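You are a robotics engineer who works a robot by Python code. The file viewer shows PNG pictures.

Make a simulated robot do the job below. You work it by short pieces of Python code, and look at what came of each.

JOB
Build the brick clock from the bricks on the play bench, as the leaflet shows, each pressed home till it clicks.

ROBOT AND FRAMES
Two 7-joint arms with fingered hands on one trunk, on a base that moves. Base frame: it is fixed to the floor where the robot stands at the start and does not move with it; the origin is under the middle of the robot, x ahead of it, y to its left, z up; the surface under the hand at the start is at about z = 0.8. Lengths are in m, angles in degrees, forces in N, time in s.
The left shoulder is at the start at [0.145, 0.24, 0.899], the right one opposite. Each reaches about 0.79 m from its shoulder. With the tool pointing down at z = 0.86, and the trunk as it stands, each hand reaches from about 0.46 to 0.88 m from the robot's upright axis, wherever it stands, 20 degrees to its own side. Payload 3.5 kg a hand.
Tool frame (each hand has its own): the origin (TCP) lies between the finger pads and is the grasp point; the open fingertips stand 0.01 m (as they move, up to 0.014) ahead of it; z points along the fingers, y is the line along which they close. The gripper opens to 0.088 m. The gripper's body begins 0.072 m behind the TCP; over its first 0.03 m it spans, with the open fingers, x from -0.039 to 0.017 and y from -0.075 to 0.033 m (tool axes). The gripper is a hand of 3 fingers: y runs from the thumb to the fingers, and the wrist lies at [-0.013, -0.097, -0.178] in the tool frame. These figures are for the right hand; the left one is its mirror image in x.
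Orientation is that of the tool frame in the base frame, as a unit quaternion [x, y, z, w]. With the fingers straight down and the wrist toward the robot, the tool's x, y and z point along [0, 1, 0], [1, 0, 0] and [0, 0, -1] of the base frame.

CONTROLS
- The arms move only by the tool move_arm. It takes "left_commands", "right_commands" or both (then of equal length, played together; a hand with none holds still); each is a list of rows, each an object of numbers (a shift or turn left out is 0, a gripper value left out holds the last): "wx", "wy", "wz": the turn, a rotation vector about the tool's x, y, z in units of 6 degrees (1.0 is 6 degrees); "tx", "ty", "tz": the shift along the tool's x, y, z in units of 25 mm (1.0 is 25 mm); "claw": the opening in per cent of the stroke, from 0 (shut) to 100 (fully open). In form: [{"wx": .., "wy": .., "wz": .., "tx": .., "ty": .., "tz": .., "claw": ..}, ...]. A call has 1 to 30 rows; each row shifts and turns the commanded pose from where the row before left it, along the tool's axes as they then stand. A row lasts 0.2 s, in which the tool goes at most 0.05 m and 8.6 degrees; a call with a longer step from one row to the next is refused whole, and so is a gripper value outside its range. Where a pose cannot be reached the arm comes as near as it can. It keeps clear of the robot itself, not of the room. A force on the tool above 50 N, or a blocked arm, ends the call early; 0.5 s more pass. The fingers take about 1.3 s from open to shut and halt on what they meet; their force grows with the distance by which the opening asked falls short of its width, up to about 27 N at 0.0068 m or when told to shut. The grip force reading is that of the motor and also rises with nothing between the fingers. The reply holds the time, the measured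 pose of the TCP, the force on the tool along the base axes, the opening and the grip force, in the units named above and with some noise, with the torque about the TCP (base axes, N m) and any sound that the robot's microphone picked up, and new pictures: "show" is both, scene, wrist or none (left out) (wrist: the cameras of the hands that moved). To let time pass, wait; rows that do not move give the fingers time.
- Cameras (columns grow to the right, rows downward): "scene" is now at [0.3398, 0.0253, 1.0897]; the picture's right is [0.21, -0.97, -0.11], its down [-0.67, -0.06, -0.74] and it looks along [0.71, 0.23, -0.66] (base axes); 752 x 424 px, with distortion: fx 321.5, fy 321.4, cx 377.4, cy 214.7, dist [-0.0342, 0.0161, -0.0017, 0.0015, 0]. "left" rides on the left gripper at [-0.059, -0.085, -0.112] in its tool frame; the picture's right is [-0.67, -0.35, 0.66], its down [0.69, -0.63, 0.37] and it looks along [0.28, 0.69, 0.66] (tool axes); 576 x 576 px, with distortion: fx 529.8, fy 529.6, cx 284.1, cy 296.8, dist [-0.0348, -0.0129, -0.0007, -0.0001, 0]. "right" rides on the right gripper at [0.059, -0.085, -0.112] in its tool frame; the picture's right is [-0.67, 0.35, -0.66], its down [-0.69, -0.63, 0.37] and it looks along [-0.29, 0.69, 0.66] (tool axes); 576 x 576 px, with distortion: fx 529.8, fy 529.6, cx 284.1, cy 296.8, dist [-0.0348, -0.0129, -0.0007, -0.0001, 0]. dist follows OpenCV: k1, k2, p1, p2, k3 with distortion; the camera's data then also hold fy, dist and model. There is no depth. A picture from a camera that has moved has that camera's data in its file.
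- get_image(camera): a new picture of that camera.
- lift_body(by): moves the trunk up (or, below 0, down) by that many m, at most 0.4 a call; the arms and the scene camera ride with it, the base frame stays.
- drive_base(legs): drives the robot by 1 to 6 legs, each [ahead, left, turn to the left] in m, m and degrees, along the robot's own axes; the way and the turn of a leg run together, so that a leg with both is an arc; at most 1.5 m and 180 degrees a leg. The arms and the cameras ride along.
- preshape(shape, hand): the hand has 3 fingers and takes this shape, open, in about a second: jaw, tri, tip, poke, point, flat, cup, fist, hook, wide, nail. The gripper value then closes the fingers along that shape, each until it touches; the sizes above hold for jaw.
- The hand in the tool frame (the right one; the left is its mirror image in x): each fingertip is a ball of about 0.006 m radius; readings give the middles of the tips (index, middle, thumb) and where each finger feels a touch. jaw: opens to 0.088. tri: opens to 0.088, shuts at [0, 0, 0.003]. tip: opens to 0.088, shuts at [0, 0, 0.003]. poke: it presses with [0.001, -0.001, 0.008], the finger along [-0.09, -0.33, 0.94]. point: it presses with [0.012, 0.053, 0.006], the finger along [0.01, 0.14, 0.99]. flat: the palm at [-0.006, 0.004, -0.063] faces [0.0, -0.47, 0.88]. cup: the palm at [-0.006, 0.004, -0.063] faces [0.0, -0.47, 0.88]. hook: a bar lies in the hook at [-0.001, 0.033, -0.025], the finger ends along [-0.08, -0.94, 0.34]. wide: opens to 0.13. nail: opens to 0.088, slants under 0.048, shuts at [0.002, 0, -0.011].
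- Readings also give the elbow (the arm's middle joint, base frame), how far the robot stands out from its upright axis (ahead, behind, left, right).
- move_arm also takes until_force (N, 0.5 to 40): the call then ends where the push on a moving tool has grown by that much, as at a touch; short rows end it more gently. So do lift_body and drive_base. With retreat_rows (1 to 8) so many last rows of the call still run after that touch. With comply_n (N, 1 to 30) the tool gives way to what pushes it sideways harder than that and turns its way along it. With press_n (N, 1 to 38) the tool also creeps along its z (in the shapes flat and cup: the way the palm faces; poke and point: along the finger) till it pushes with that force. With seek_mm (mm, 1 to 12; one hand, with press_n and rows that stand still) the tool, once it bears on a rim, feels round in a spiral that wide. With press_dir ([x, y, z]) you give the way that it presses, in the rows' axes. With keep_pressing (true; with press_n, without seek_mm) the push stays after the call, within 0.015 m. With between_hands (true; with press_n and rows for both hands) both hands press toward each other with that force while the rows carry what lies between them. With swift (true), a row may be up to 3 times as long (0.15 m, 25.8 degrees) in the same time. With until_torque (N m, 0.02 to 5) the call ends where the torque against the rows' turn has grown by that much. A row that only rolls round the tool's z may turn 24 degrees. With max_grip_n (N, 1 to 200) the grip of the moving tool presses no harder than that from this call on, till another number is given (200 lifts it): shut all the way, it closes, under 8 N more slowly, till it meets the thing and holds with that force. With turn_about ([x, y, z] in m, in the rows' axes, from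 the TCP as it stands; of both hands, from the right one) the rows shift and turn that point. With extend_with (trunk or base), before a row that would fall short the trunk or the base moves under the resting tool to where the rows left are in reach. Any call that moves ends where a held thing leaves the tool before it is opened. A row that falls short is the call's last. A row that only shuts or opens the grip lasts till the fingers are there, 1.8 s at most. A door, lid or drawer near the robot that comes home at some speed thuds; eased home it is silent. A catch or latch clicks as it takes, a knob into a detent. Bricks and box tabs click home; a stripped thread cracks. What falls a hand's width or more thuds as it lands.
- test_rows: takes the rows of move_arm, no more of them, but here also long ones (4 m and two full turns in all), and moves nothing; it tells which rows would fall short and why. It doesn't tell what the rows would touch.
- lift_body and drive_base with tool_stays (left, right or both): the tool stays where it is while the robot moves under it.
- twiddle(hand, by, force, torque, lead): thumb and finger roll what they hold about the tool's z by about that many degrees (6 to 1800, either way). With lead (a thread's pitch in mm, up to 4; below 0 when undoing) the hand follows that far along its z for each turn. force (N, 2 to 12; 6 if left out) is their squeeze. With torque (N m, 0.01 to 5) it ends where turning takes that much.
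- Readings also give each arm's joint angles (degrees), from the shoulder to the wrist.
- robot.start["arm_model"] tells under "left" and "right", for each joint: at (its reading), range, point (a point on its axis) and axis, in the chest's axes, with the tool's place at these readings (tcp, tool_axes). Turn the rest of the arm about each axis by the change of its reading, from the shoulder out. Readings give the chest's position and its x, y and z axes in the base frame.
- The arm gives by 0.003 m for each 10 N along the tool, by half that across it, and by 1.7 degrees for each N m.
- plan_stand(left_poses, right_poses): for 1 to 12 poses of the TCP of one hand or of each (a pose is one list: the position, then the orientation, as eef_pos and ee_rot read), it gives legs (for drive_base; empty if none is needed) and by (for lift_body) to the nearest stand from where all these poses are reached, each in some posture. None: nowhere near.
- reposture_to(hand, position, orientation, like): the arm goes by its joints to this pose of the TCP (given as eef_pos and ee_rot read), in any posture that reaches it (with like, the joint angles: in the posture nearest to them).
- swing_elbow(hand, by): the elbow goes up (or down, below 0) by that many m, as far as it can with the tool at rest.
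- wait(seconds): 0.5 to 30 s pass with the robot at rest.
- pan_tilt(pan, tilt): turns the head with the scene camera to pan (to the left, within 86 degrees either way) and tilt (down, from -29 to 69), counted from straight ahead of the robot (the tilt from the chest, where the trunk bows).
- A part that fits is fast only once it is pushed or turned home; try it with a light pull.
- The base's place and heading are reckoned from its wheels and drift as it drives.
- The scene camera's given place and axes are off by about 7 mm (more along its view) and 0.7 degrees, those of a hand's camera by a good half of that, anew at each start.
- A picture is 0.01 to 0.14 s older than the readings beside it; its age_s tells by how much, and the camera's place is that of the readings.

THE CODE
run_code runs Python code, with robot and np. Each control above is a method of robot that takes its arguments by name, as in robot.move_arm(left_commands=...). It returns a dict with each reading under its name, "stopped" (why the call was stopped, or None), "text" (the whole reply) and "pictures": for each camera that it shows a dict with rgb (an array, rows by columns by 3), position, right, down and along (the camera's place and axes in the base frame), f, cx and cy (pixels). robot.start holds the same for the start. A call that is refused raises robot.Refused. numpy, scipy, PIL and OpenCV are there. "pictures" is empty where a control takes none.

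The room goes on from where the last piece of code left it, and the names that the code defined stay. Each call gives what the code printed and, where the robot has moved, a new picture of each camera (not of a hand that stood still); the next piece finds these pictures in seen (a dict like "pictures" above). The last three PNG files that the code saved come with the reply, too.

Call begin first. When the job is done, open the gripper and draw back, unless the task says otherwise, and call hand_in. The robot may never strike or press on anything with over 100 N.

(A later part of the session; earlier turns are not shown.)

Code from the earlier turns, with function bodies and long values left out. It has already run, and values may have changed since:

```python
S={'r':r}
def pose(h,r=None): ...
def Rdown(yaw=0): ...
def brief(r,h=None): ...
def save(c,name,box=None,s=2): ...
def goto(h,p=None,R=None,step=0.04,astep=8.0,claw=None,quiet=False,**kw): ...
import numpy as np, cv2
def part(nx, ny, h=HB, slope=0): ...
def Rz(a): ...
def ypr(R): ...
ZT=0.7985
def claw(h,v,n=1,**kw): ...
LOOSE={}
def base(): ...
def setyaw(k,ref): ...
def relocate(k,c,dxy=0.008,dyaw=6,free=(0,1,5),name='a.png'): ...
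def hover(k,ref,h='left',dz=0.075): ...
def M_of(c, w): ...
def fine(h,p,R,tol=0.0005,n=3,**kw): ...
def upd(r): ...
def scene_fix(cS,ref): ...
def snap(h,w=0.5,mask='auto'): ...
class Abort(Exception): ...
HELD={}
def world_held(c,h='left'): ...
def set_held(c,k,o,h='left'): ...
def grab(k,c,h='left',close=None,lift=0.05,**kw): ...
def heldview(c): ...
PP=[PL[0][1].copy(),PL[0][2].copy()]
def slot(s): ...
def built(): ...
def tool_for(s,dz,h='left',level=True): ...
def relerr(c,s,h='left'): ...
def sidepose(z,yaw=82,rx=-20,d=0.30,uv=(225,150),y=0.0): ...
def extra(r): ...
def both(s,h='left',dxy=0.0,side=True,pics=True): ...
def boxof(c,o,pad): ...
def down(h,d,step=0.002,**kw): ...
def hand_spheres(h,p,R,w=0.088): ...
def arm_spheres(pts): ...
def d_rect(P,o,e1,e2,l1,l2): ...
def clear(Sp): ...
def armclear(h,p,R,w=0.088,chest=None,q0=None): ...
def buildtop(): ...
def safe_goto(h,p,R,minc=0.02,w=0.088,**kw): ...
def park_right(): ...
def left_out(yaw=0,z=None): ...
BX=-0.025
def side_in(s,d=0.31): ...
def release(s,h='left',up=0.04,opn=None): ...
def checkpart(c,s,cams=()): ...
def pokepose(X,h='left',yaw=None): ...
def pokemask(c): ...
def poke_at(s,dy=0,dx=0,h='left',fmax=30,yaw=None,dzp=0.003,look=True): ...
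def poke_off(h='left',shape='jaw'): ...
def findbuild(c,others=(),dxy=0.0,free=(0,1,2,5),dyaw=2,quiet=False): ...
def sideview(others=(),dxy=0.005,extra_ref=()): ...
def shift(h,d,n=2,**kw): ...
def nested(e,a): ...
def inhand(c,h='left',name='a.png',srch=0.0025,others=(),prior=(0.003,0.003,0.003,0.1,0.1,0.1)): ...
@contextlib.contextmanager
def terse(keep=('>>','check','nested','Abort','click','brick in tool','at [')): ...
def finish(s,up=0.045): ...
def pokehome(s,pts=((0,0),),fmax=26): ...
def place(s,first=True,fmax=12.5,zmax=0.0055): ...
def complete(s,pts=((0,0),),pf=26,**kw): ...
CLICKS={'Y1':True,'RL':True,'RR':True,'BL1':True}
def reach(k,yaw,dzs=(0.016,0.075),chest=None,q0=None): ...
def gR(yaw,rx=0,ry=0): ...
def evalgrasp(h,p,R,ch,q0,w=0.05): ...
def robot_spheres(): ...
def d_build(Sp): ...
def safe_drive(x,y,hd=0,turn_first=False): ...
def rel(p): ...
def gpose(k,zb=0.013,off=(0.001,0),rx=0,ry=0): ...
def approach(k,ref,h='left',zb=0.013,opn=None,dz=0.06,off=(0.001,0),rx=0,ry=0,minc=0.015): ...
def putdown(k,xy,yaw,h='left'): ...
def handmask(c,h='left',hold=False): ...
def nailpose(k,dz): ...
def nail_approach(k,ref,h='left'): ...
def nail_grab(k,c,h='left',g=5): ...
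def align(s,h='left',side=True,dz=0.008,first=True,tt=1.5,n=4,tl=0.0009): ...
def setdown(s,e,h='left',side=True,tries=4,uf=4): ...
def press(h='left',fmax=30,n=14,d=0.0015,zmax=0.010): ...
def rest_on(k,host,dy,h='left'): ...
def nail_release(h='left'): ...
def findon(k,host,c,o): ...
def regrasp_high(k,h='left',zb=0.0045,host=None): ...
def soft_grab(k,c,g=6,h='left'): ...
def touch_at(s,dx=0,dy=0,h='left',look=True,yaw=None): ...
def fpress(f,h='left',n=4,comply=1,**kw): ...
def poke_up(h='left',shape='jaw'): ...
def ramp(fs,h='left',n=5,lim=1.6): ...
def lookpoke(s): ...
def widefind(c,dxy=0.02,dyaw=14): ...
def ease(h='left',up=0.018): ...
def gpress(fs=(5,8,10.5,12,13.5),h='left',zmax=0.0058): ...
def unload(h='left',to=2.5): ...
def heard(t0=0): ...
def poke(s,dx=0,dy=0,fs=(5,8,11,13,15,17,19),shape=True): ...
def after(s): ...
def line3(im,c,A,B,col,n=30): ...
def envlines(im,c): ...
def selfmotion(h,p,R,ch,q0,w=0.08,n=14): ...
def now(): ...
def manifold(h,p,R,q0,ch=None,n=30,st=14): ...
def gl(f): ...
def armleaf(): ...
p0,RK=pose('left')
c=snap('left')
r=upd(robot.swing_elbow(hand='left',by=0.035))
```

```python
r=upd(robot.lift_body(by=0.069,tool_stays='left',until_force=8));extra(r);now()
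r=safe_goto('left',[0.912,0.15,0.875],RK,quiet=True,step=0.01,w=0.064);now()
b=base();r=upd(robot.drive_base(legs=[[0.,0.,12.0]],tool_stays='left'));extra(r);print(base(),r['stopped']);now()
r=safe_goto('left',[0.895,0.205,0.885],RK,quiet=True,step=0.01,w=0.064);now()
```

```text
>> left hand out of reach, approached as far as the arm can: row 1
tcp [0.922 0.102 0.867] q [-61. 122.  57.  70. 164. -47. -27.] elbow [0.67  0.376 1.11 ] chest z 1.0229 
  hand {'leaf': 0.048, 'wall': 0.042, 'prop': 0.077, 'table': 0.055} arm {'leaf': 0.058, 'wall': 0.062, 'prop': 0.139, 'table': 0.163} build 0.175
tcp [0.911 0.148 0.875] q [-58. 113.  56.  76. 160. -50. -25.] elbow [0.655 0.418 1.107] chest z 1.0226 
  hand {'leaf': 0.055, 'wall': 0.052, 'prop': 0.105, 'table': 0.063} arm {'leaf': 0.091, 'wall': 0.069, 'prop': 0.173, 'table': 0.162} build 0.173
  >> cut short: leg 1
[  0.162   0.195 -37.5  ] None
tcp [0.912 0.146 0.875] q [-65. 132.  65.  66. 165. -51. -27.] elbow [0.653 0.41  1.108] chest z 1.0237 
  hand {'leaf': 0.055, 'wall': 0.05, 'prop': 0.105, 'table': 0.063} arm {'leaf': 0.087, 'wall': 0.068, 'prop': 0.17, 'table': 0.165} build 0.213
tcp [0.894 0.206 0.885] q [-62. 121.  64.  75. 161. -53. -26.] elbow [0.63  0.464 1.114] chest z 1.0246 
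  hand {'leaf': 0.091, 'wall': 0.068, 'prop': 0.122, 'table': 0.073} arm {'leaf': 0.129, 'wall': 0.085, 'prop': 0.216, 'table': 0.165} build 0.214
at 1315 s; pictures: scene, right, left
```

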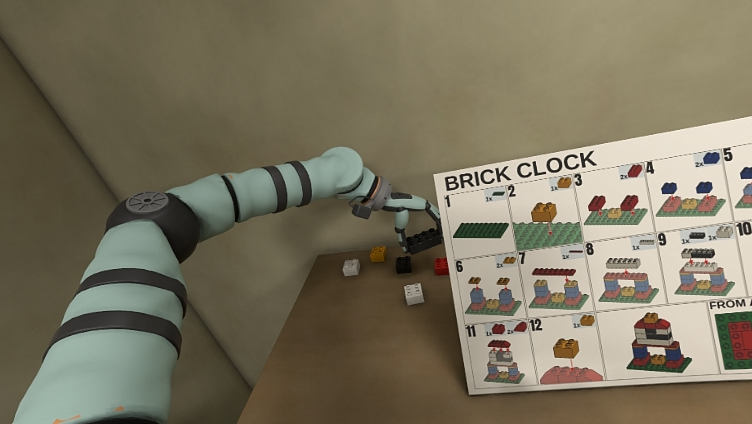

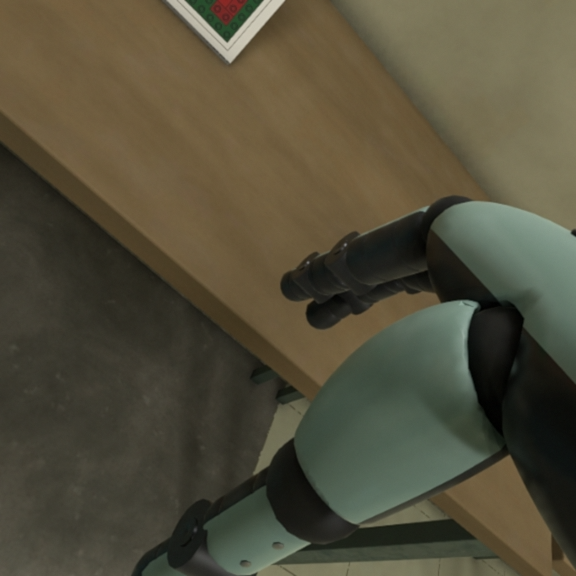

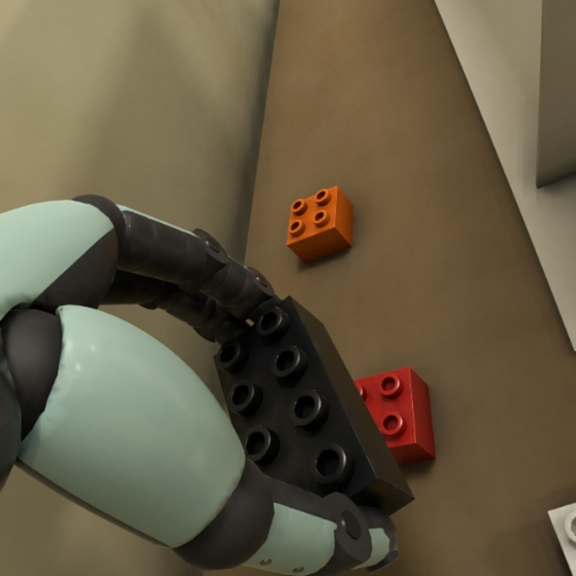

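```python
for P,R in ((pose('left')[0],RK),(np.array([0.85,0.27,0.92]),gR(-55,-4,-5)),(np.array([0.82,0.28,0.93]),gR(-50,-4,-5))):
    print(P)
    for x in manifold('left',P,R,S['r']['left_joint angles'],n=16,st=20): print('  ',x)
```

```text
[0.8936 0.2055 0.8849]
   ([-63, 122, 64, 73, 163, -53, -28], [0.632, 0.459, 1.112], 0.129, 0.165)
[0.85 0.27 0.92]
   ([-51, 102, 65, 94, 137, -56, -4], [0.576, 0.542, 1.1], 0.164, 0.162)
   ([-36, 101, 53, 94, 135, -59, -1], [0.578, 0.544, 1.087], 0.164, 0.157)
   ([-21, 98, 42, 95, 131, -64, 2], [0.581, 0.547, 1.068], 0.164, 0.154)
   ([-7, 93, 34, 96, 127, -71, 8], [0.586, 0.548, 1.039], 0.164, 0.151)
   ([5, 86, 31, 97, 123, -81, 13], [0.594, 0.542, 1.001], 0.164, 0.143)
   ([15, 78, 31, 97, 120, -94, 20], [0.603, 0.527, 0.959], 0.164, 0.101)
   ([23, 69, 33, 98, 118, -108, 25], [0.614, 0.5, 0.92], 0.164, 0.062)
   ([31, 61, 36, 98, 117, -123, 32], [0.624, 0.466, 0.889], 0.164, 0.031)
   ([38, 54, 40, 99, 119, -138, 38], [0.634, 0.429, 0.869], 0.164, 0.01)
   ([43, 49, 44, 99, 124, -153, 47], [0.64, 0.397, 0.858], 0.162, -0.001)
[0.82 0.28 0.93]
   ([-51, 95, 70, 104, 127, -59, 10], [0.551, 0.566, 1.089], 0.17, 0.162)
   ([-36, 93, 59, 104, 124, -65, 14], [0.556, 0.568, 1.065], 0.17, 0.157)
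   ([-21, 89, 50, 105, 122, -72, 19], [0.562, 0.568, 1.037], 0.17, 0.154)
   ([-7, 84, 44, 106, 120, -82, 23], [0.57, 0.562, 1.001], 0.17, 0.143)
   ([5, 77, 41, 106, 118, -94, 29], [0.582, 0.547, 0.96], 0.17, 0.102)
   ([15, 70, 40, 107, 118, -108, 34], [0.595, 0.522, 0.922], 0.17, 0.063)
   ([24, 62, 41, 107, 119, -123, 41], [0.607, 0.49, 0.889], 0.17, 0.031)
   ([31, 56, 43, 108, 122, -138, 48], [0.618, 0.455, 0.867], 0.17, 0.008)
   ([37, 51, 45, 108, 128, -153, 56], [0.627, 0.424, 0.854], 0.17, -0.004)
at 1315 s; pictures: none, as the robot has not moved
```

```python
r=safe_goto('left',[0.85,0.27,0.92],gR(-55,-4,-5),quiet=True,step=0.015,w=0.064);now()
r=upd(robot.swing_elbow(hand='left',by=float(1.01-S['r']['left_elbow'][2])));extra(r);now()
b=base();safe_drive(b[0],b[1],-15,turn_first=True);now()
print(rel([0.58,0.33,0.95]))
for x in manifold('left',rel([0.58,0.33,0.95]),gR(-35,0,0),S['r']['left_joint angles'],n=16,st=20): print('  ',x)
```

```text
tcp [0.85  0.269 0.921] q [-47. 101.  64.  95. 136. -58.  -3.] elbow [0.572 0.546 1.093] chest z 1.0228 
  hand {'leaf': 0.114, 'wall': 0.116, 'prop': 0.162, 'table': 0.109} arm {'leaf': 0.166, 'wall': 0.151, 'prop': 0.258, 'table': 0.159} build 0.211
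tcp [0.85  0.271 0.922] q [ -0.  88.  34.  97. 125. -78.  12.] elbow [0.587 0.549 1.014] chest z 1.0249 
  hand {'leaf': 0.115, 'wall': 0.117, 'prop': 0.163, 'table': 0.11} arm {'leaf': 0.168, 'wall': 0.152, 'prop': 0.26, 'table': 0.151} build 0.2
drive clearance {'leaf': 0.115, 'wall': 0.114, 'prop': 0.16, 'table': 0.109, 'build': 0.2}
tcp [0.769 0.528 0.922] q [ -0.  88.  34.  97. 125. -78.  12.] elbow [0.42  0.684 1.014] chest z 1.0245 
  hand {'leaf': 0.341, 'wall': 0.184, 'prop': 0.415, 'table': 1.0} arm {'leaf': 0.39, 'wall': 0.265, 'prop': 0.49, 'table': 0.152} build 0.237
[0.80660885 0.35672894 0.95      ]
   ([-12, 143, 16, 96, 154, -35, -2], [0.488, 0.537, 1.222], 0.221, 0.199)
   ([-16, 138, 25, 96, 143, -40, 8], [0.492, 0.557, 1.203], 0.221, 0.195)
   ([-23, 133, 37, 95, 134, -45, 15], [0.496, 0.573, 1.182], 0.221, 0.192)
   ([-33, 129, 50, 95, 128, -50, 20], [0.5, 0.585, 1.163], 0.221, 0.189)
   ([-44, 127, 65, 94, 123, -55, 24], [0.504, 0.593, 1.147], 0.222, 0.188)
   ([-56, 126, 79, 94, 120, -59, 26], [0.507, 0.598, 1.132], 0.222, 0.188)
at 1319 s; pictures: scene, right, left
```

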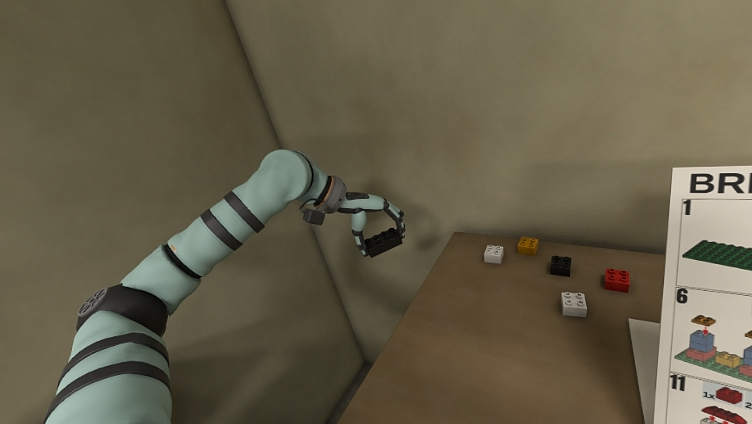

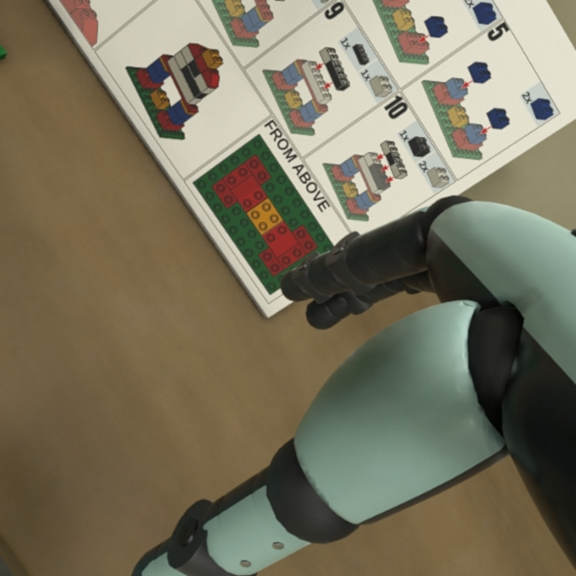

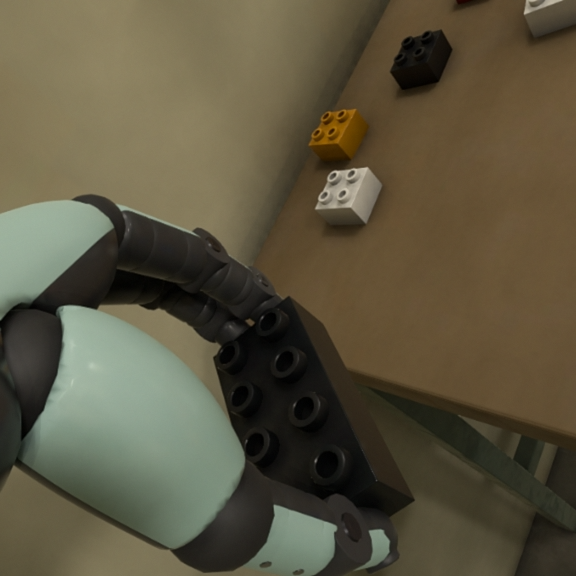

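```python
safe_drive(BX,0,0);now()
r=upd(robot.pan_tilt(pan=10,tilt=30))
r=safe_goto('left',[0.60,0.36,0.93],gR(-15,-4,-5),quiet=True,step=0.02,w=0.064);now()
r=safe_goto('left',[0.68,0.32,0.92],gR(-30,-4,-8),quiet=True,step=0.02,w=0.064);now()
for x in manifold('left',*pose('left'),S['r']['left_joint angles'],n=12,st=20): print('  ',x)
```

```text
drive clearance {'leaf': 0.167, 'wall': 0.179, 'prop': 0.273, 'table': 0.109, 'build': 0.199}
base [-0.0177, 0.0044, 0.4] None
tcp [0.473 0.488 0.92 ] q [ -0.  88.  34.  97. 125. -78.  12.] elbow [0.095 0.545 1.013] chest z 1.0237 
  hand {'leaf': 0.358, 'wall': 0.48, 'prop': 0.47, 'table': 0.108} arm {'leaf': 0.491, 'wall': 0.581, 'prop': 0.568, 'table': 1.0} build 0.324
tcp [0.602 0.361 0.93 ] q [ 64.  81. -25.  93. 107. -79.  35.] elbow [0.241 0.506 1.014] chest z 1.0241 
  hand {'leaf': 0.196, 'wall': 0.353, 'prop': 0.295, 'table': 0.118} arm {'leaf': 0.321, 'wall': 0.457, 'prop': 0.389, 'table': 0.202} build 0.237
tcp [0.678 0.321 0.922] q [ 80.  61. -29.  63. 113. -88.  12.] elbow [0.329 0.434 0.997] chest z 1.0241 
  hand {'leaf': 0.133, 'wall': 0.279, 'prop': 0.223, 'table': 0.11} arm {'leaf': 0.252, 'wall': 0.358, 'prop': 0.325, 'table': 0.155} build 0.223
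   ([119, 13, 110, 63, -22, -110, -41], [0.399, 0.202, 1.078], 0.239, 0.214)
   ([113, 11, 100, 63, -9, -117, -34], [0.402, 0.202, 1.053], 0.236, 0.192)
   ([108, 11, 91, 63, 4, -124, -26], [0.403, 0.207, 1.029], 0.233, 0.17)
   ([103, 11, 81, 63, 18, -129, -18], [0.403, 0.215, 1.005], 0.231, 0.147)
   ([98, 13, 71, 63, 31, -133, -9], [0.401, 0.229, 0.984], 0.231, 0.125)
   ([92, 15, 60, 63, 44, -136, -1], [0.397, 0.247, 0.964], 0.234, 0.105)
   ([87, 19, 49, 63, 57, -136, 6], [0.391, 0.27, 0.947], 0.24, 0.089)
   ([83, 25, 37, 62, 69, -132, 12], [0.383, 0.299, 0.935], 0.248, 0.077)
   ([79, 31, 24, 62, 80, -126, 15], [0.373, 0.332, 0.931], 0.25, 0.073)
   ([76, 39, 11, 62, 89, -117, 16], [0.361, 0.364, 0.937], 0.25, 0.078)
   ([76, 47, -2, 62, 97, -107, 16], [0.35, 0.393, 0.951], 0.25, 0.092)
   ([77, 54, -15, 62, 105, -97, 14], [0.339, 0.416, 0.971], 0.25, 0.131)
   ([80, 60, -29, 62, 112, -88, 11], [0.331, 0.432, 0.995], 0.25, 0.153)
   ([85, 65, -44, 62, 120, -80, 8], [0.324, 0.441, 1.021], 0.25, 0.176)
   ([92, 69, -58, 63, 127, -72, 4], [0.32, 0.445, 1.046], 0.25, 0.198)
   ([99, 71, -73, 63, 135, -66, -1], [0.317, 0.445, 1.07], 0.25, 0.219)
   ([107, 72, -88, 63, 143, -60, -6], [0.316, 0.441, 1.092], 0.25, 0.239)
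   ([114, 72, -102, 63, 152, -56, -12], [0.316, 0.433, 1.112], 0.25, 0.241)
   ([121, 70, -116, 63, 162, -52, -18], [0.317, 0.423, 1.131], 0.25, 0.241)
at 1330 s; pictures: scene, right, left
```

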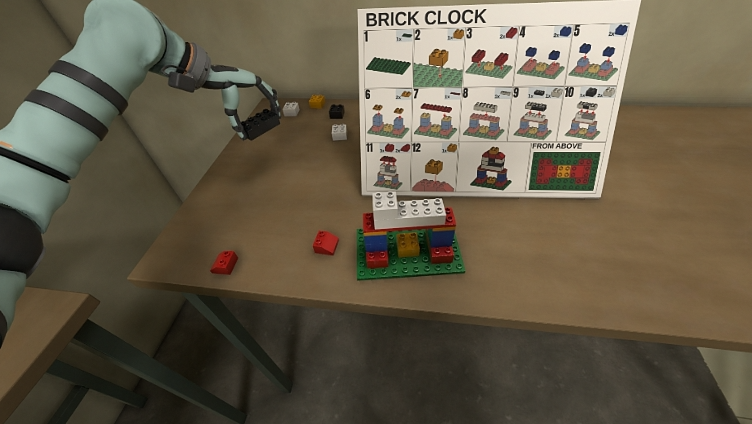

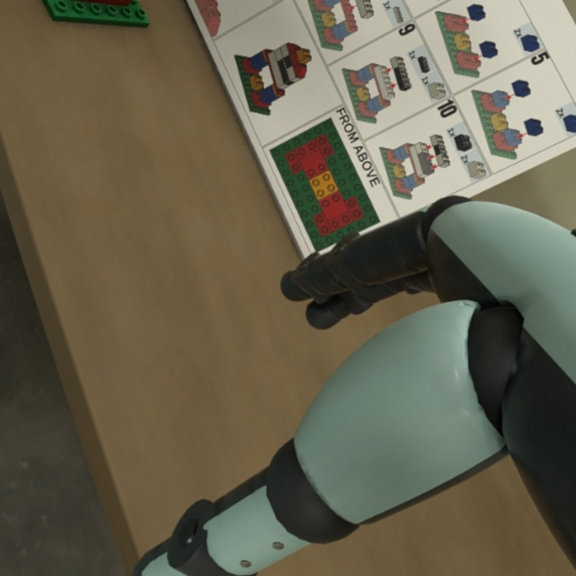

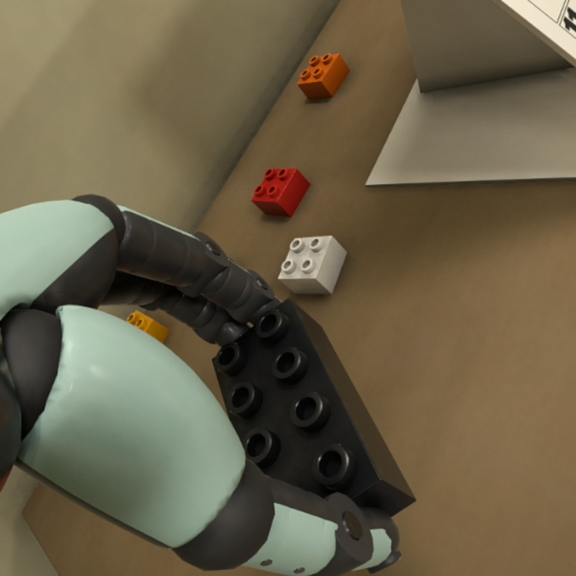

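```python
r=upd(robot.swing_elbow(hand='left',by=0.03));extra(r);now()
for yw in (-50,40): print(yw,armclear('left',np.array([0.65,0.30,0.815]),Rdown(yw)))
c=snap('left');inhand(c,srch=0.002,name=None)
putdown('K4',(0.65,0.30),-48);now()
```

```text
tcp [0.678 0.321 0.921] q [ 85.  66. -42.  63. 119. -80.   8.] elbow [0.323 0.442 1.02 ] chest z 1.0241 
  hand {'leaf': 0.133, 'wall': 0.279, 'prop': 0.223, 'table': 0.109} arm {'leaf': 0.252, 'wall': 0.358, 'prop': 0.325, 'table': 0.175} build 0.223
-50 {'leaf': 0.094, 'wall': 0.306, 'prop': 0.205, 'table': 0.005, 'err': np.float64(0.0), 'margin': 46}
40 {'leaf': 0.061, 'wall': 0.301, 'prop': 0.176, 'table': 0.005, 'err': np.float64(0.0), 'margin': 55}
in hand K4 [ 5.1 -3.3 13.4] ypr [-1.6  3.1  8.8] fit 0.65 436
in hand K4 [ 4.7 -4.3 12.2] ypr [-0.5  2.8  9.6] fit 0.63 438
bottom 0.8062163969573725 [-46.84322499  -0.37034262   0.6965226 ]
  >> stopped in row 9 (left hand): the force on the tool changed by as much as was asked; the commanded pose now lies on the row's line, as far along as the tool got
left t 1335.8 p [0.649  0.2957 0.8115] yaw -45.8 z [-0.074 -0.146 -0.986] F [-0.1, 0.0, 1.6] open 0.0599 gf 14.6 stop stopped in row 9 (left hand): the force on the tool changed by as much as was asked; the commanded pose now lies on the row's line, as far along as the tool got
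in hand K4 [ 2.5 -1.8 13.2] ypr [-1.4  2.9  9.2] fit 0.6 443
left t 1339.3 p [0.649  0.2974 0.862 ] yaw -45.9 z [-0.074 -0.148 -0.986] F [0.2, 0.3, 0.6] open 0.0785 gf 0.0 stop None
K4 at [0.649  0.2995 0.7985] yaw -47.7 moved [0.2 0.4 0. ] sc 0.61 0.61 505
tcp [0.649 0.297 0.862] q [ 78.  63. -40.  65. 127. -84.  -7.] elbow [0.319 0.441 0.986] chest z 1.0229 
  hand {'leaf': 0.098, 'wall': 0.305, 'prop': 0.205, 'table': 0.05} arm {'leaf': 0.232, 'wall': 0.357, 'prop': 0.314, 'table': 0.138} build 0.187
at 1340 s; pictures: scene, left, a.png
```

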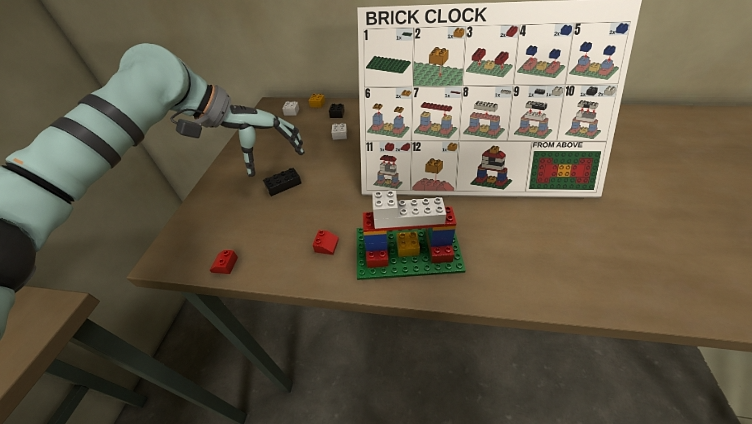

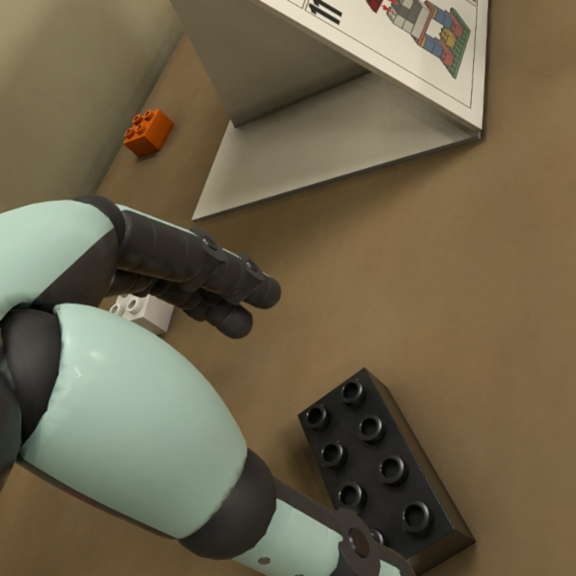

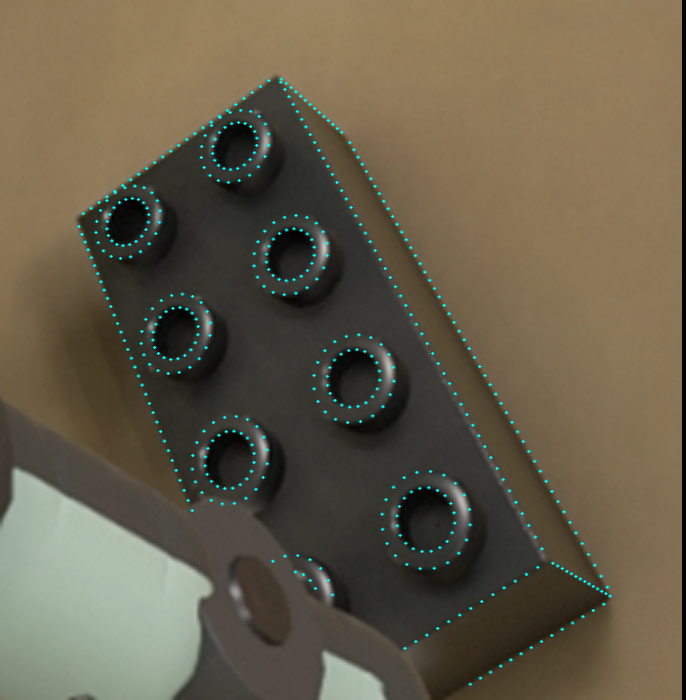

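```python
m,t,R=LOOSE['K4'];LOOSE['K4']=(part(2,4),t,Rz(ypr(R)[0]+90))
claw('left',57,max_grip_n=200)
with terse(): c=approach('K4',42,zb=0.012)
now()
c=grab('K4',c)
```

```text
K4 at [0.6503 0.2994 0.7985] yaw 42.2 moved [ 1.2 -0.1  0. ] sc 0.63 0.64 510
K4 at [0.6511 0.2987 0.7985] yaw 42.3 moved [ 0.8 -0.7  0. ] sc 0.65 0.63 476
K4 at [0.6519 0.3007 0.7985] yaw 42.5 moved [0.8 2.  0. ] sc 0.58 0.5 376
brick in tool [ 3.1  3.1 14.8] tips [[-0.0052, 0.0303, 0.0029], [0.0082, 0.0322, 0.004], [0.0008, -0.0317, 0.0026]]
tcp [0.652 0.296 0.813] q [  90.   62.  -68.   86.   83. -102.  121.] elbow [0.342 0.418 1.013] chest z 1.0218 
  hand {'leaf': 0.053, 'wall': 0.313, 'prop': 0.169, 'table': 0.004} arm {'leaf': 0.127, 'wall': 0.393, 'prop': 0.212, 'table': 0.147} build 0.08
left t 1352.9 p [0.6517 0.2962 0.8132] yaw 42.4 z [ 0.001 -0.003 -1.   ] F [0.1, -0.2, -0.8] open 0.0229 gf 26.0 stop None
[[-0.0044, 0.018, 0.0027], [0.0087, 0.0196, 0.0034], [-0.0001, -0.0198, 0.0024]]
left t 1354.3 p [0.6497 0.2981 0.8633] yaw 42.4 z [ 0.001 -0.003 -1.   ] F [-0.2, -0.5, -0.5] open 0.0228 gf 18.9 stop None
in hand K4 [ 2.6 -0.7 13.7] ypr [1.3 0.3 1. ] fit 0.65 358
[[-0.0044, 0.018, 0.0027], [0.0098, 0.0199, 0.0034], [-0.0011, -0.0202, 0.0022]]
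at 1355 s; pictures: scene, left, a.png
```

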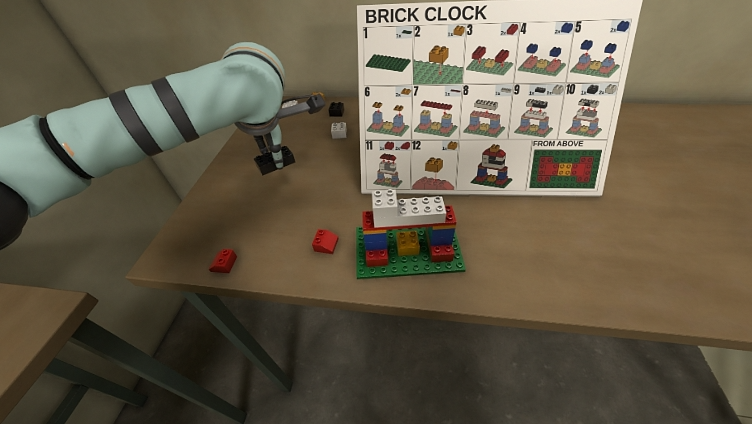

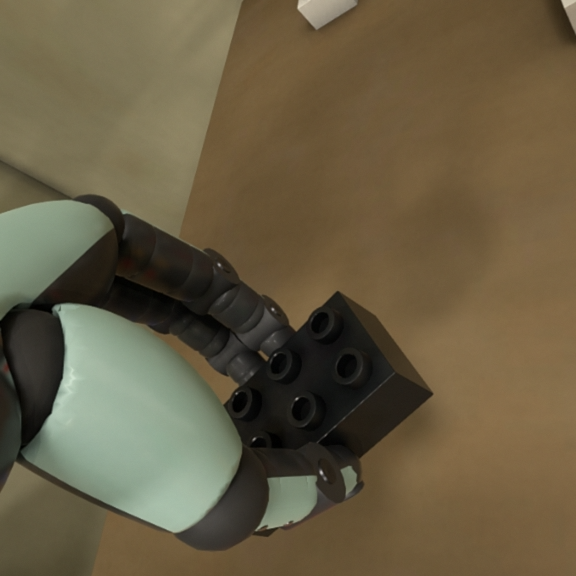

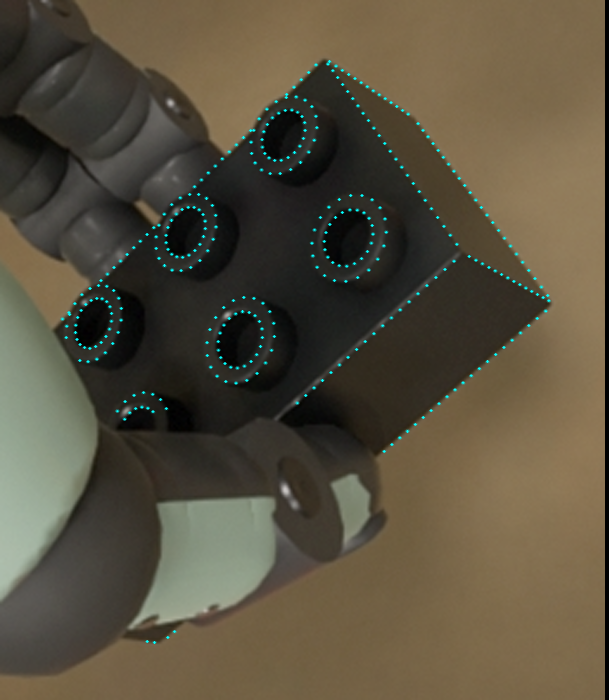

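```python
def tool_off(s,dz,oy=0,h='left'):
    p,R=tool_for(s,dz,h);return p+PP[1]@[0,oy,0],R
def align2(s,sg=-1,h='left',dz=0.008,side=True):
    # sg: side (in plate y) that is free of a neighbour
    p,Rt=tool_off(s,0.036,sg*0.004);p0,R0=pose(h);z=max(buildtop()+0.025+(p[2]-slot(s)[1][2]-0.036),p[2])
    if p0[2]<z-0.003: safe_goto(h,[p0[0],p0[1],z],R0,quiet=True,w=0.05)
    safe_goto(h,[p[0],p[1],z],Rt,quiet=True,w=0.05);safe_goto(h,p,Rt,quiet=True,w=0.05)
    c=snap(h)
    if findbuild(c,[world_held(c)],dxy=0.012,dyaw=2)['fit']<0.35: raise Abort('build not seen')
    if side: side_in(s)
    c,e,a=both(s,h,side=False,pics=False)
    p,Rt=tool_off(s,dz+0.002,sg*0.004);r=goto(h,p,Rt,step=0.006,quiet=True,until_force=3)
    if r['stopped']: raise Abort('touched')
    c,e,a=both(s,h,side=side)
    for i in range(5):
        good=abs(e[0])<0.001 and abs(a[0])<1.5 and np.abs(a[1:]).max()<1.5
        if good and sg*e[1]<0.0009: break
        p,Rt=tool_off(s,dz,sg*(0.0004 if (good or i>0) else 0.0015));r=goto(h,p,Rt,step=0.002,quiet=True,until_force=3)
        c,e,a=both(s,h,side=side)
    return c,e,a
left_out(12)
with terse(keep=('>>','build','brick vs')): c,e,a=align2('K9')
print('aligned',np.round(e*1000,1),np.round(a,1))
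```

```text
build [528.   42.5 797.9] 12.84 moved [-2.3  1.   0.3] fit 0.51 1888
build [528.   42.5 797.9] 12.82 moved [-0. -0. -0.] fit 0.52 1879
  brick vs slot (mm) [ 0.45 -6.99 34.24] ypr [-1.4 -0.4  0.1]
  brick vs slot (mm) [ 0.45 -6.99 34.24] ypr [-1.4 -0.4  0.1]
build [529.5  43.6 798.3] 12.82 moved [1.5 1.1 0.4] fit 0.56 1856
  brick vs slot (mm) [-0.69 -3.53 10.75] ypr [ 0.   0.3 -0. ]
  brick vs slot (mm) [-0.71 -3.57 10.55] ypr [ 0.   0.5 -0.3]
build [528.7  42.3 798.8] 12.77 moved [-0.8 -1.3  0.5] fit 0.55 1835
  brick vs slot (mm) [ 1.3  -0.26  7.04] ypr [-0.1 -0.9  0.1]
  brick vs slot (mm) [ 0.61 -0.51  7.92] ypr [-0.1 -0.6  0.1]
aligned [ 0.6 -0.5  7.9] [-0.1 -0.6  0.1]
at 1368 s; pictures: scene, right, left, a.png
```

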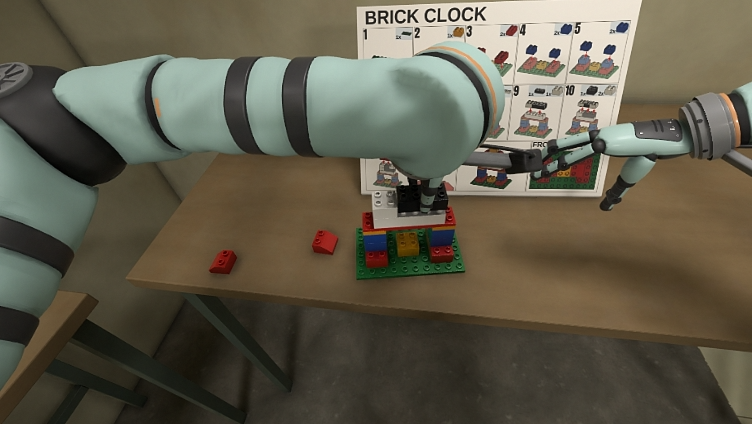

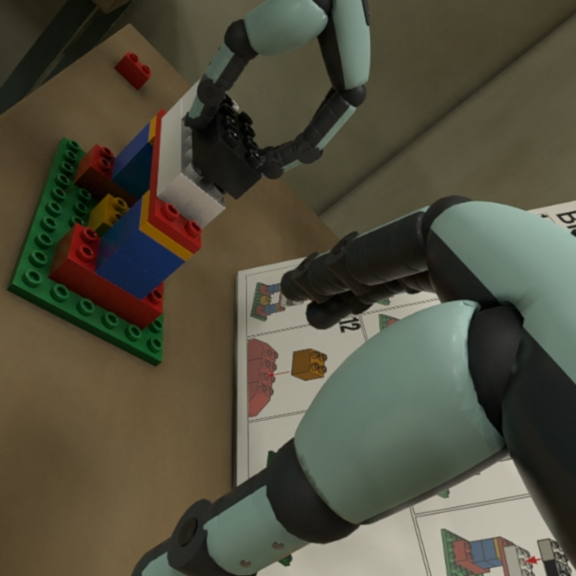

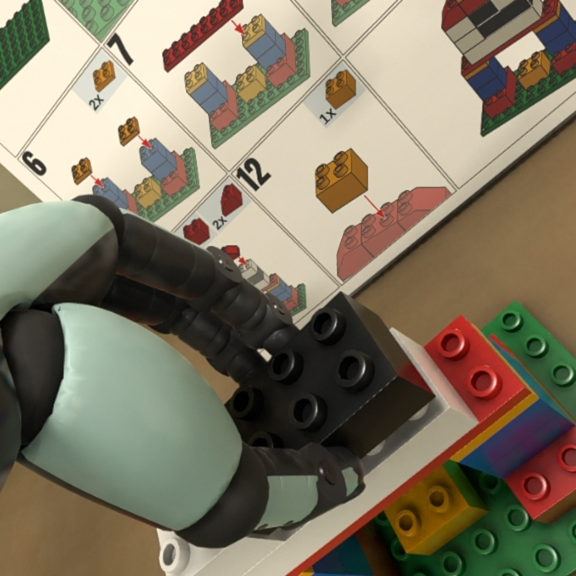

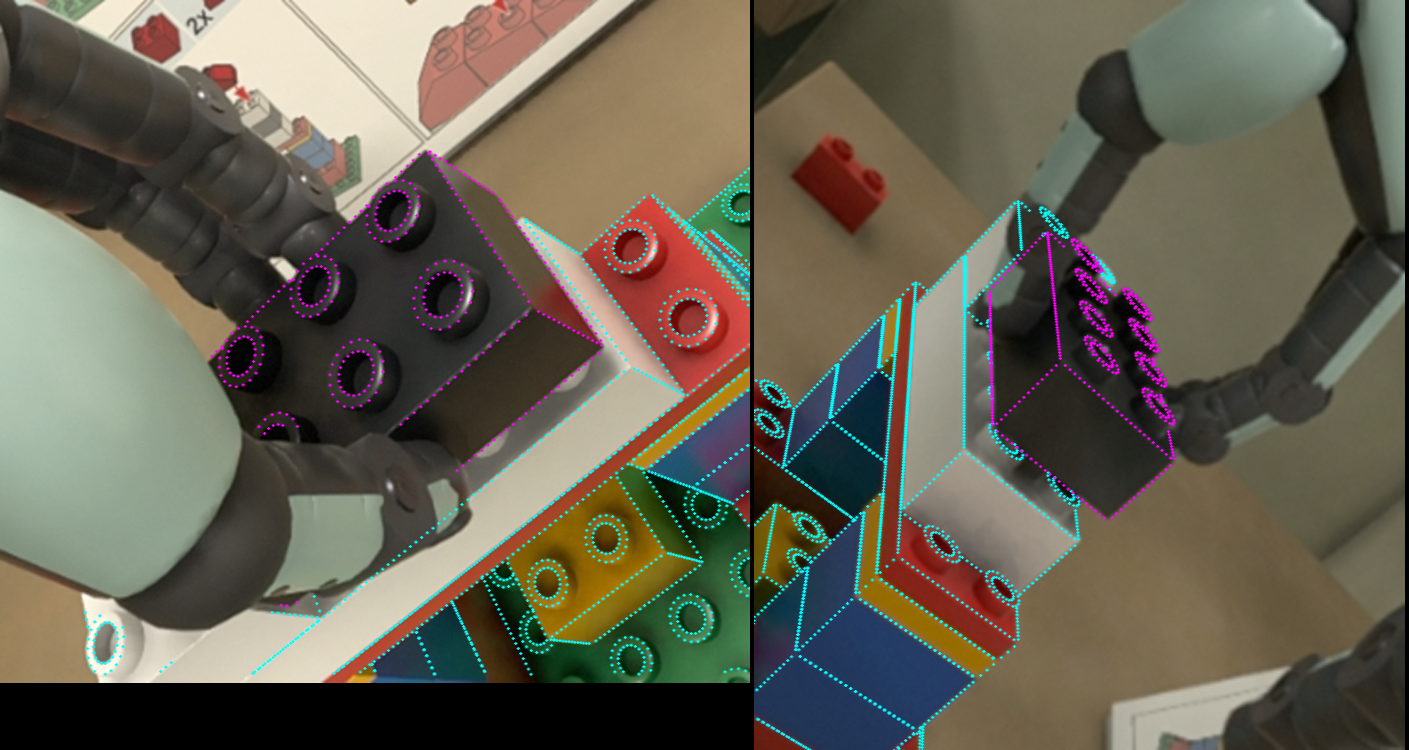

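```python
with terse(keep=('>>','nested','brick vs','build')): c,e,a=setdown('K9',e,uf=3,tries=3)
print('set',np.round(e*1000,1),np.round(a,1),'in tool',np.round(HELD['left'][2]*1000,1))
```

```text
build [529.9  42.6 799. ] 12.62 moved [1.1 0.3 0.2] fit 0.56 1869
  brick vs slot (mm) [0.18 0.14 3.58] ypr [-0.  -0.9  0.4]
  brick vs slot (mm) [-0.06 -0.04  3.71] ypr [-0.1 -0.6  0.1]
nested True
set [-0.1 -0.   3.7] [-0.1 -0.6  0.1] in tool [ 1.5  0.8 13.3]
at 1372 s; pictures: scene, left, a.png
```

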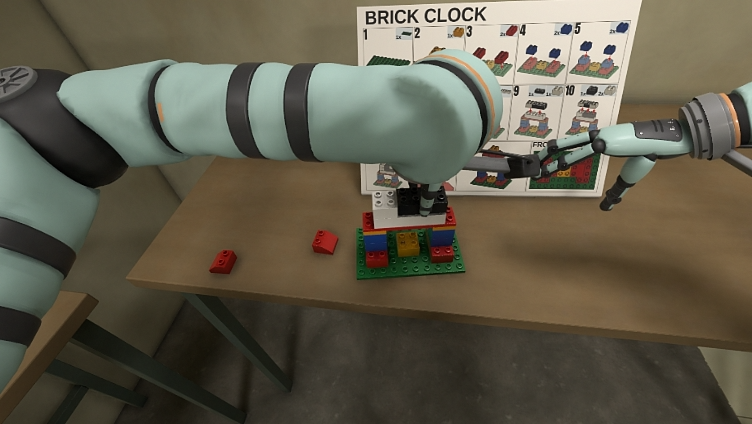

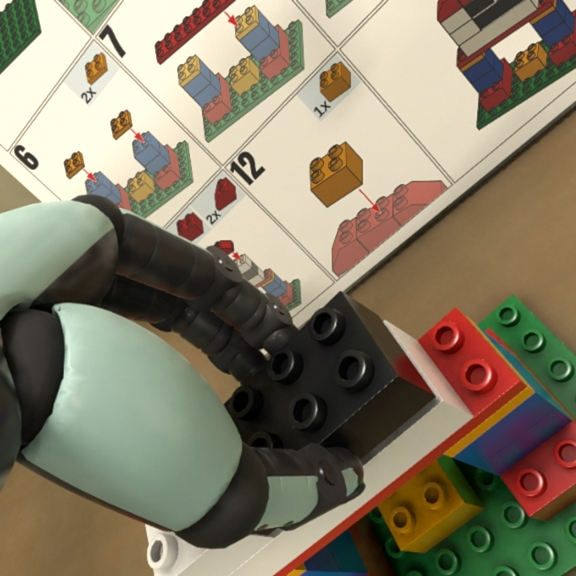

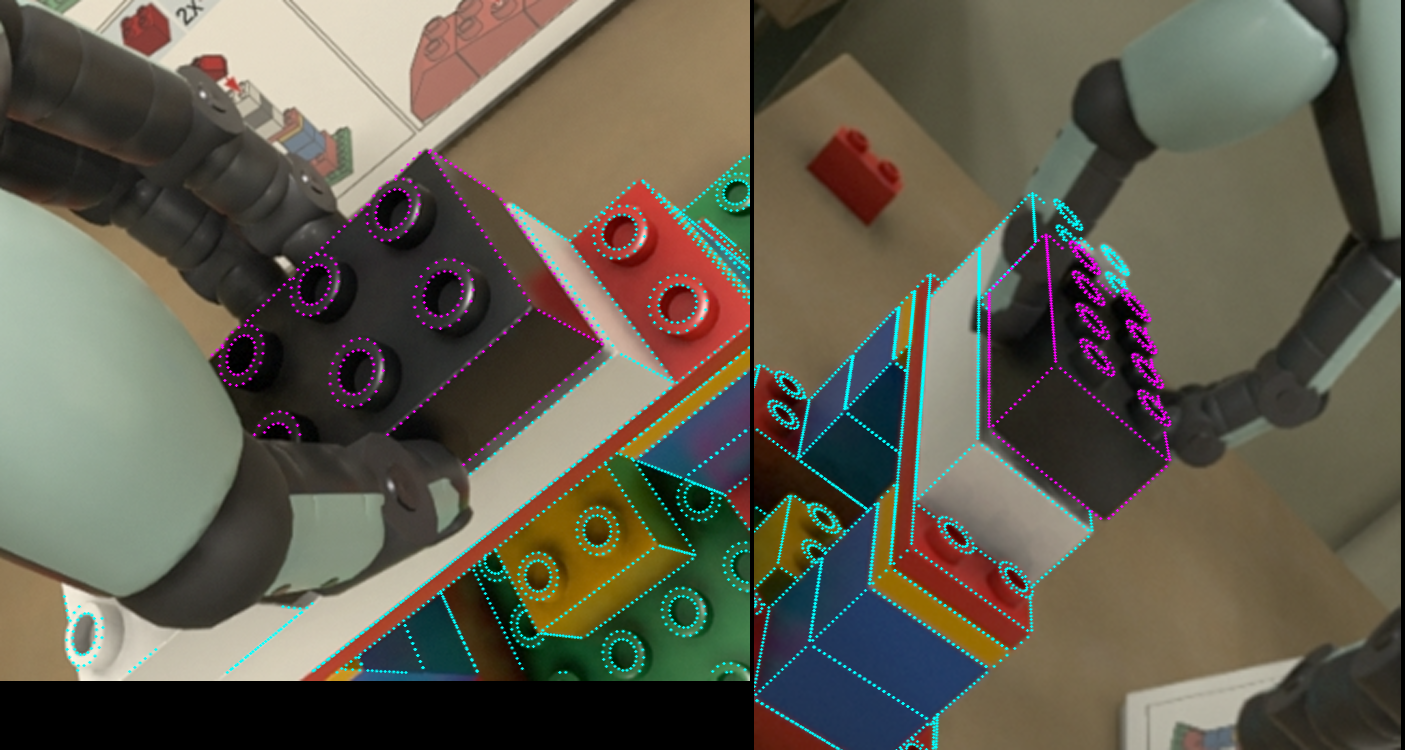

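```python
ok=gpress((5,9));dz=finish('K9');CLICKS['K9']=ok
if dz<0.004:
    ok=poke('K9',-0.002,0,fs=(5,9,13,16,18,20,22,22,24))
    if ok: after('K9')
    else: lookpoke('K9')
```

```text
fpress 5 t 1372.5 F [1.0, 0.8, 5.4] [0.26, 0.48, 3.29] d [ 0.6  2.  -0.5] rot [-0.1 -0.2  0.1] tip [-0.0051, 0.0169, 0.0032]
  fpress 9 t 1373.5 F [0.2, 0.8, 8.3] [0.31, 0.83, 7.24] d [ 0.1  0.  -0.3] rot [0. 0. 0.] tip [-0.0051, 0.0169, 0.0032]
build [528.1  42.6 799.1] 12.67 moved [-1.8 -0.   0.1] fit 0.54 1512
check K9 dz 3.27 mm tilt [ 0.1 -0.5] 0.46 1017
build [528.6  43.7 798.7] 12.59 moved [ 0.5  1.1 -0.4] fit 0.5 829
  tip vs top [ 0.7 -0.4  4.8]
  fpress 5 t 1388.5 F [0.3, 0.5, 4.8] [0.87, 0.02, 4.54] d [-2.   0.4 -1.7] rot [ 0.1 -0.1  0.1] tip [-0.0016, -0.0004, 0.0026]
  fpress 9 t 1389.9 F [1.3, 0.8, 9.7] [0.45, 0.31, 7.8] d [ 1.5  0.5 -0.5] rot [-0.1 -0.1 -0. ] tip [-0.0016, -0.0004, 0.0026]
  fpress 13 t 1391.0 F [0.4, 2.0, 11.9] [0.8, 0.92, 11.83] d [ 0.3  0.3 -0.2] rot [-0.1 -0.3  0.1] tip [-0.0014, 0.0006, 0.0029]
  fpress 16 t 1392.5 F [-2.2, -0.5, 16.0] [-0.78, -0.33, 15.08] d [-2.7 -1.  -0.2] rot [-0.1 -0.  -0.2] tip [-0.002, 0.0018, 0.0031]
  fpress 18 t 1394.0 F [-1.7, -0.7, 16.7] [-1.77, -1.37, 16.06] d [ 0.1 -0.6 -2.1] rot [ 0.1 -0.6  0.1] tip [-0.001, 0.0038, 0.004]
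  fpress 18 t 1396.4 F [2.3, 0.9, 19.0] [1.59, 0.55, 18.3] d [ 2.3  2.4 -1.3] rot [-0.  -0.7  0.2] tip [-0.0006, 0.0031, 0.0024]
  fpress 18 t 1398.8 F [1.3, 0.0, 17.2] [1.57, 0.77, 18.05] d [0.3 0.1 0. ] rot [-0.   0.2 -0. ] tip [-0.0003, 0.0017, 0.0032]
  fpress 20 t 1400.2 F [-0.6, -0.1, 21.6] [-0.18, 0.48, 19.7] d [-0.2 -0.2 -0.2] rot [ 0.1 -0.8 -0.1] tip [-0.0005, 0.003, 0.0023]
  fpress 22 t 1401.5 F [-1.7, -0.7, 21.3] [-0.66, -0.37, 21.08] d [-0.3 -0.1 -0.2] rot [-0.2 -0.3 -0. ] tip [-0.0005, 0.003, 0.0023]
  fpress 22 t 1402.9 F [-1.0, -0.1, 20.9] [-0.99, -0.3, 21.65] d [ 0.  -0.7  0.5] rot [ 0.1 -0.6  0. ] tip [-0.0004, 0.0038, 0.0038]
  fpress 24 t 1404.4 F [-0.2, -2.1, 23.3] [0.3, -1.19, 23.47] d [-0.2 -0.1 -0.2] rot [ 0.3 -0.8 -0.2] tip [-0.0004, 0.0038, 0.0038]
CLICK False
  lift [0.03, -0.21, 0.09] [[0.0012, -0.0003, 0.0052], None, None]
  lift [0.46, -0.35, 0.03] [[0.0024, -0.0032, 0.0039], None, None]
  lift [0.07, 0.02, 0.29] None
build [527.3  43.8 798.5] 12.4 moved [-1.3  0.1 -0.3] fit 0.56 576
side [-0.9 -2.9 -0.9] [ 0.3   0.13 -0.  ] 0.47 3372
check K9 dz 2.47 mm tilt [-0.3  4. ] 0.35 992
at 1418 s; pictures: scene, left, b.png
```

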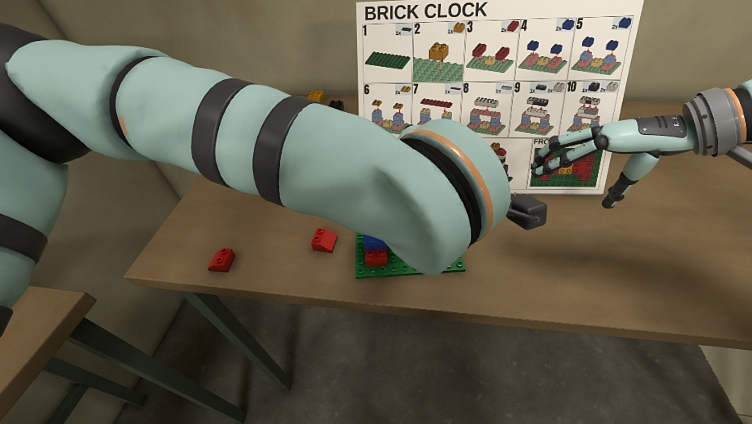

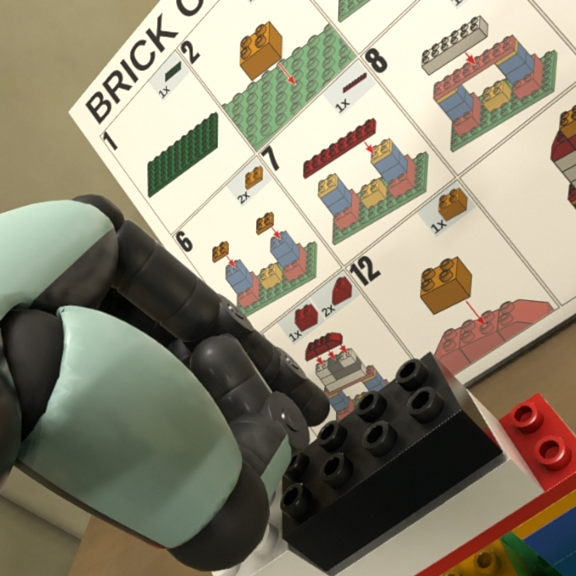

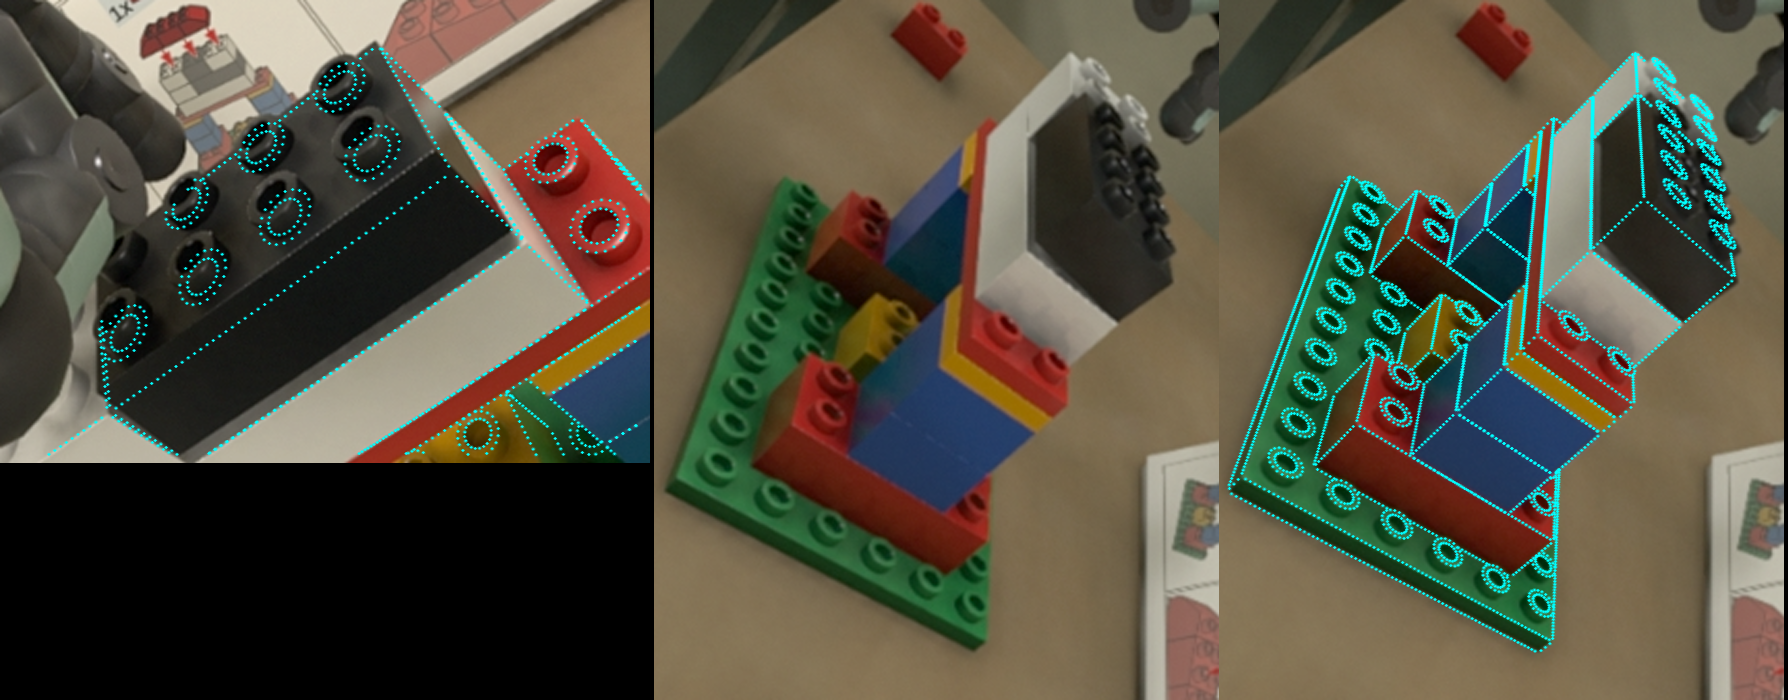

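```python
with terse(keep=('>>','tip vs','build')): touch_at('K9',-0.0065,-0.008,look=False)
c2=snap('right',w=0);save(c2,'a.png',box=(120,40,330,240),s=3)
print(S['r'].get('left_touch'),S['r']['left_fingertips'][0])
```

```text
tip vs top [-0.7  0.4  7. ]
[[-0.0016, -0.003, 0.0061], None, None] [-0.0018, -0.001, 0.0019]
at 1423 s; pictures: scene, left, a.png
```

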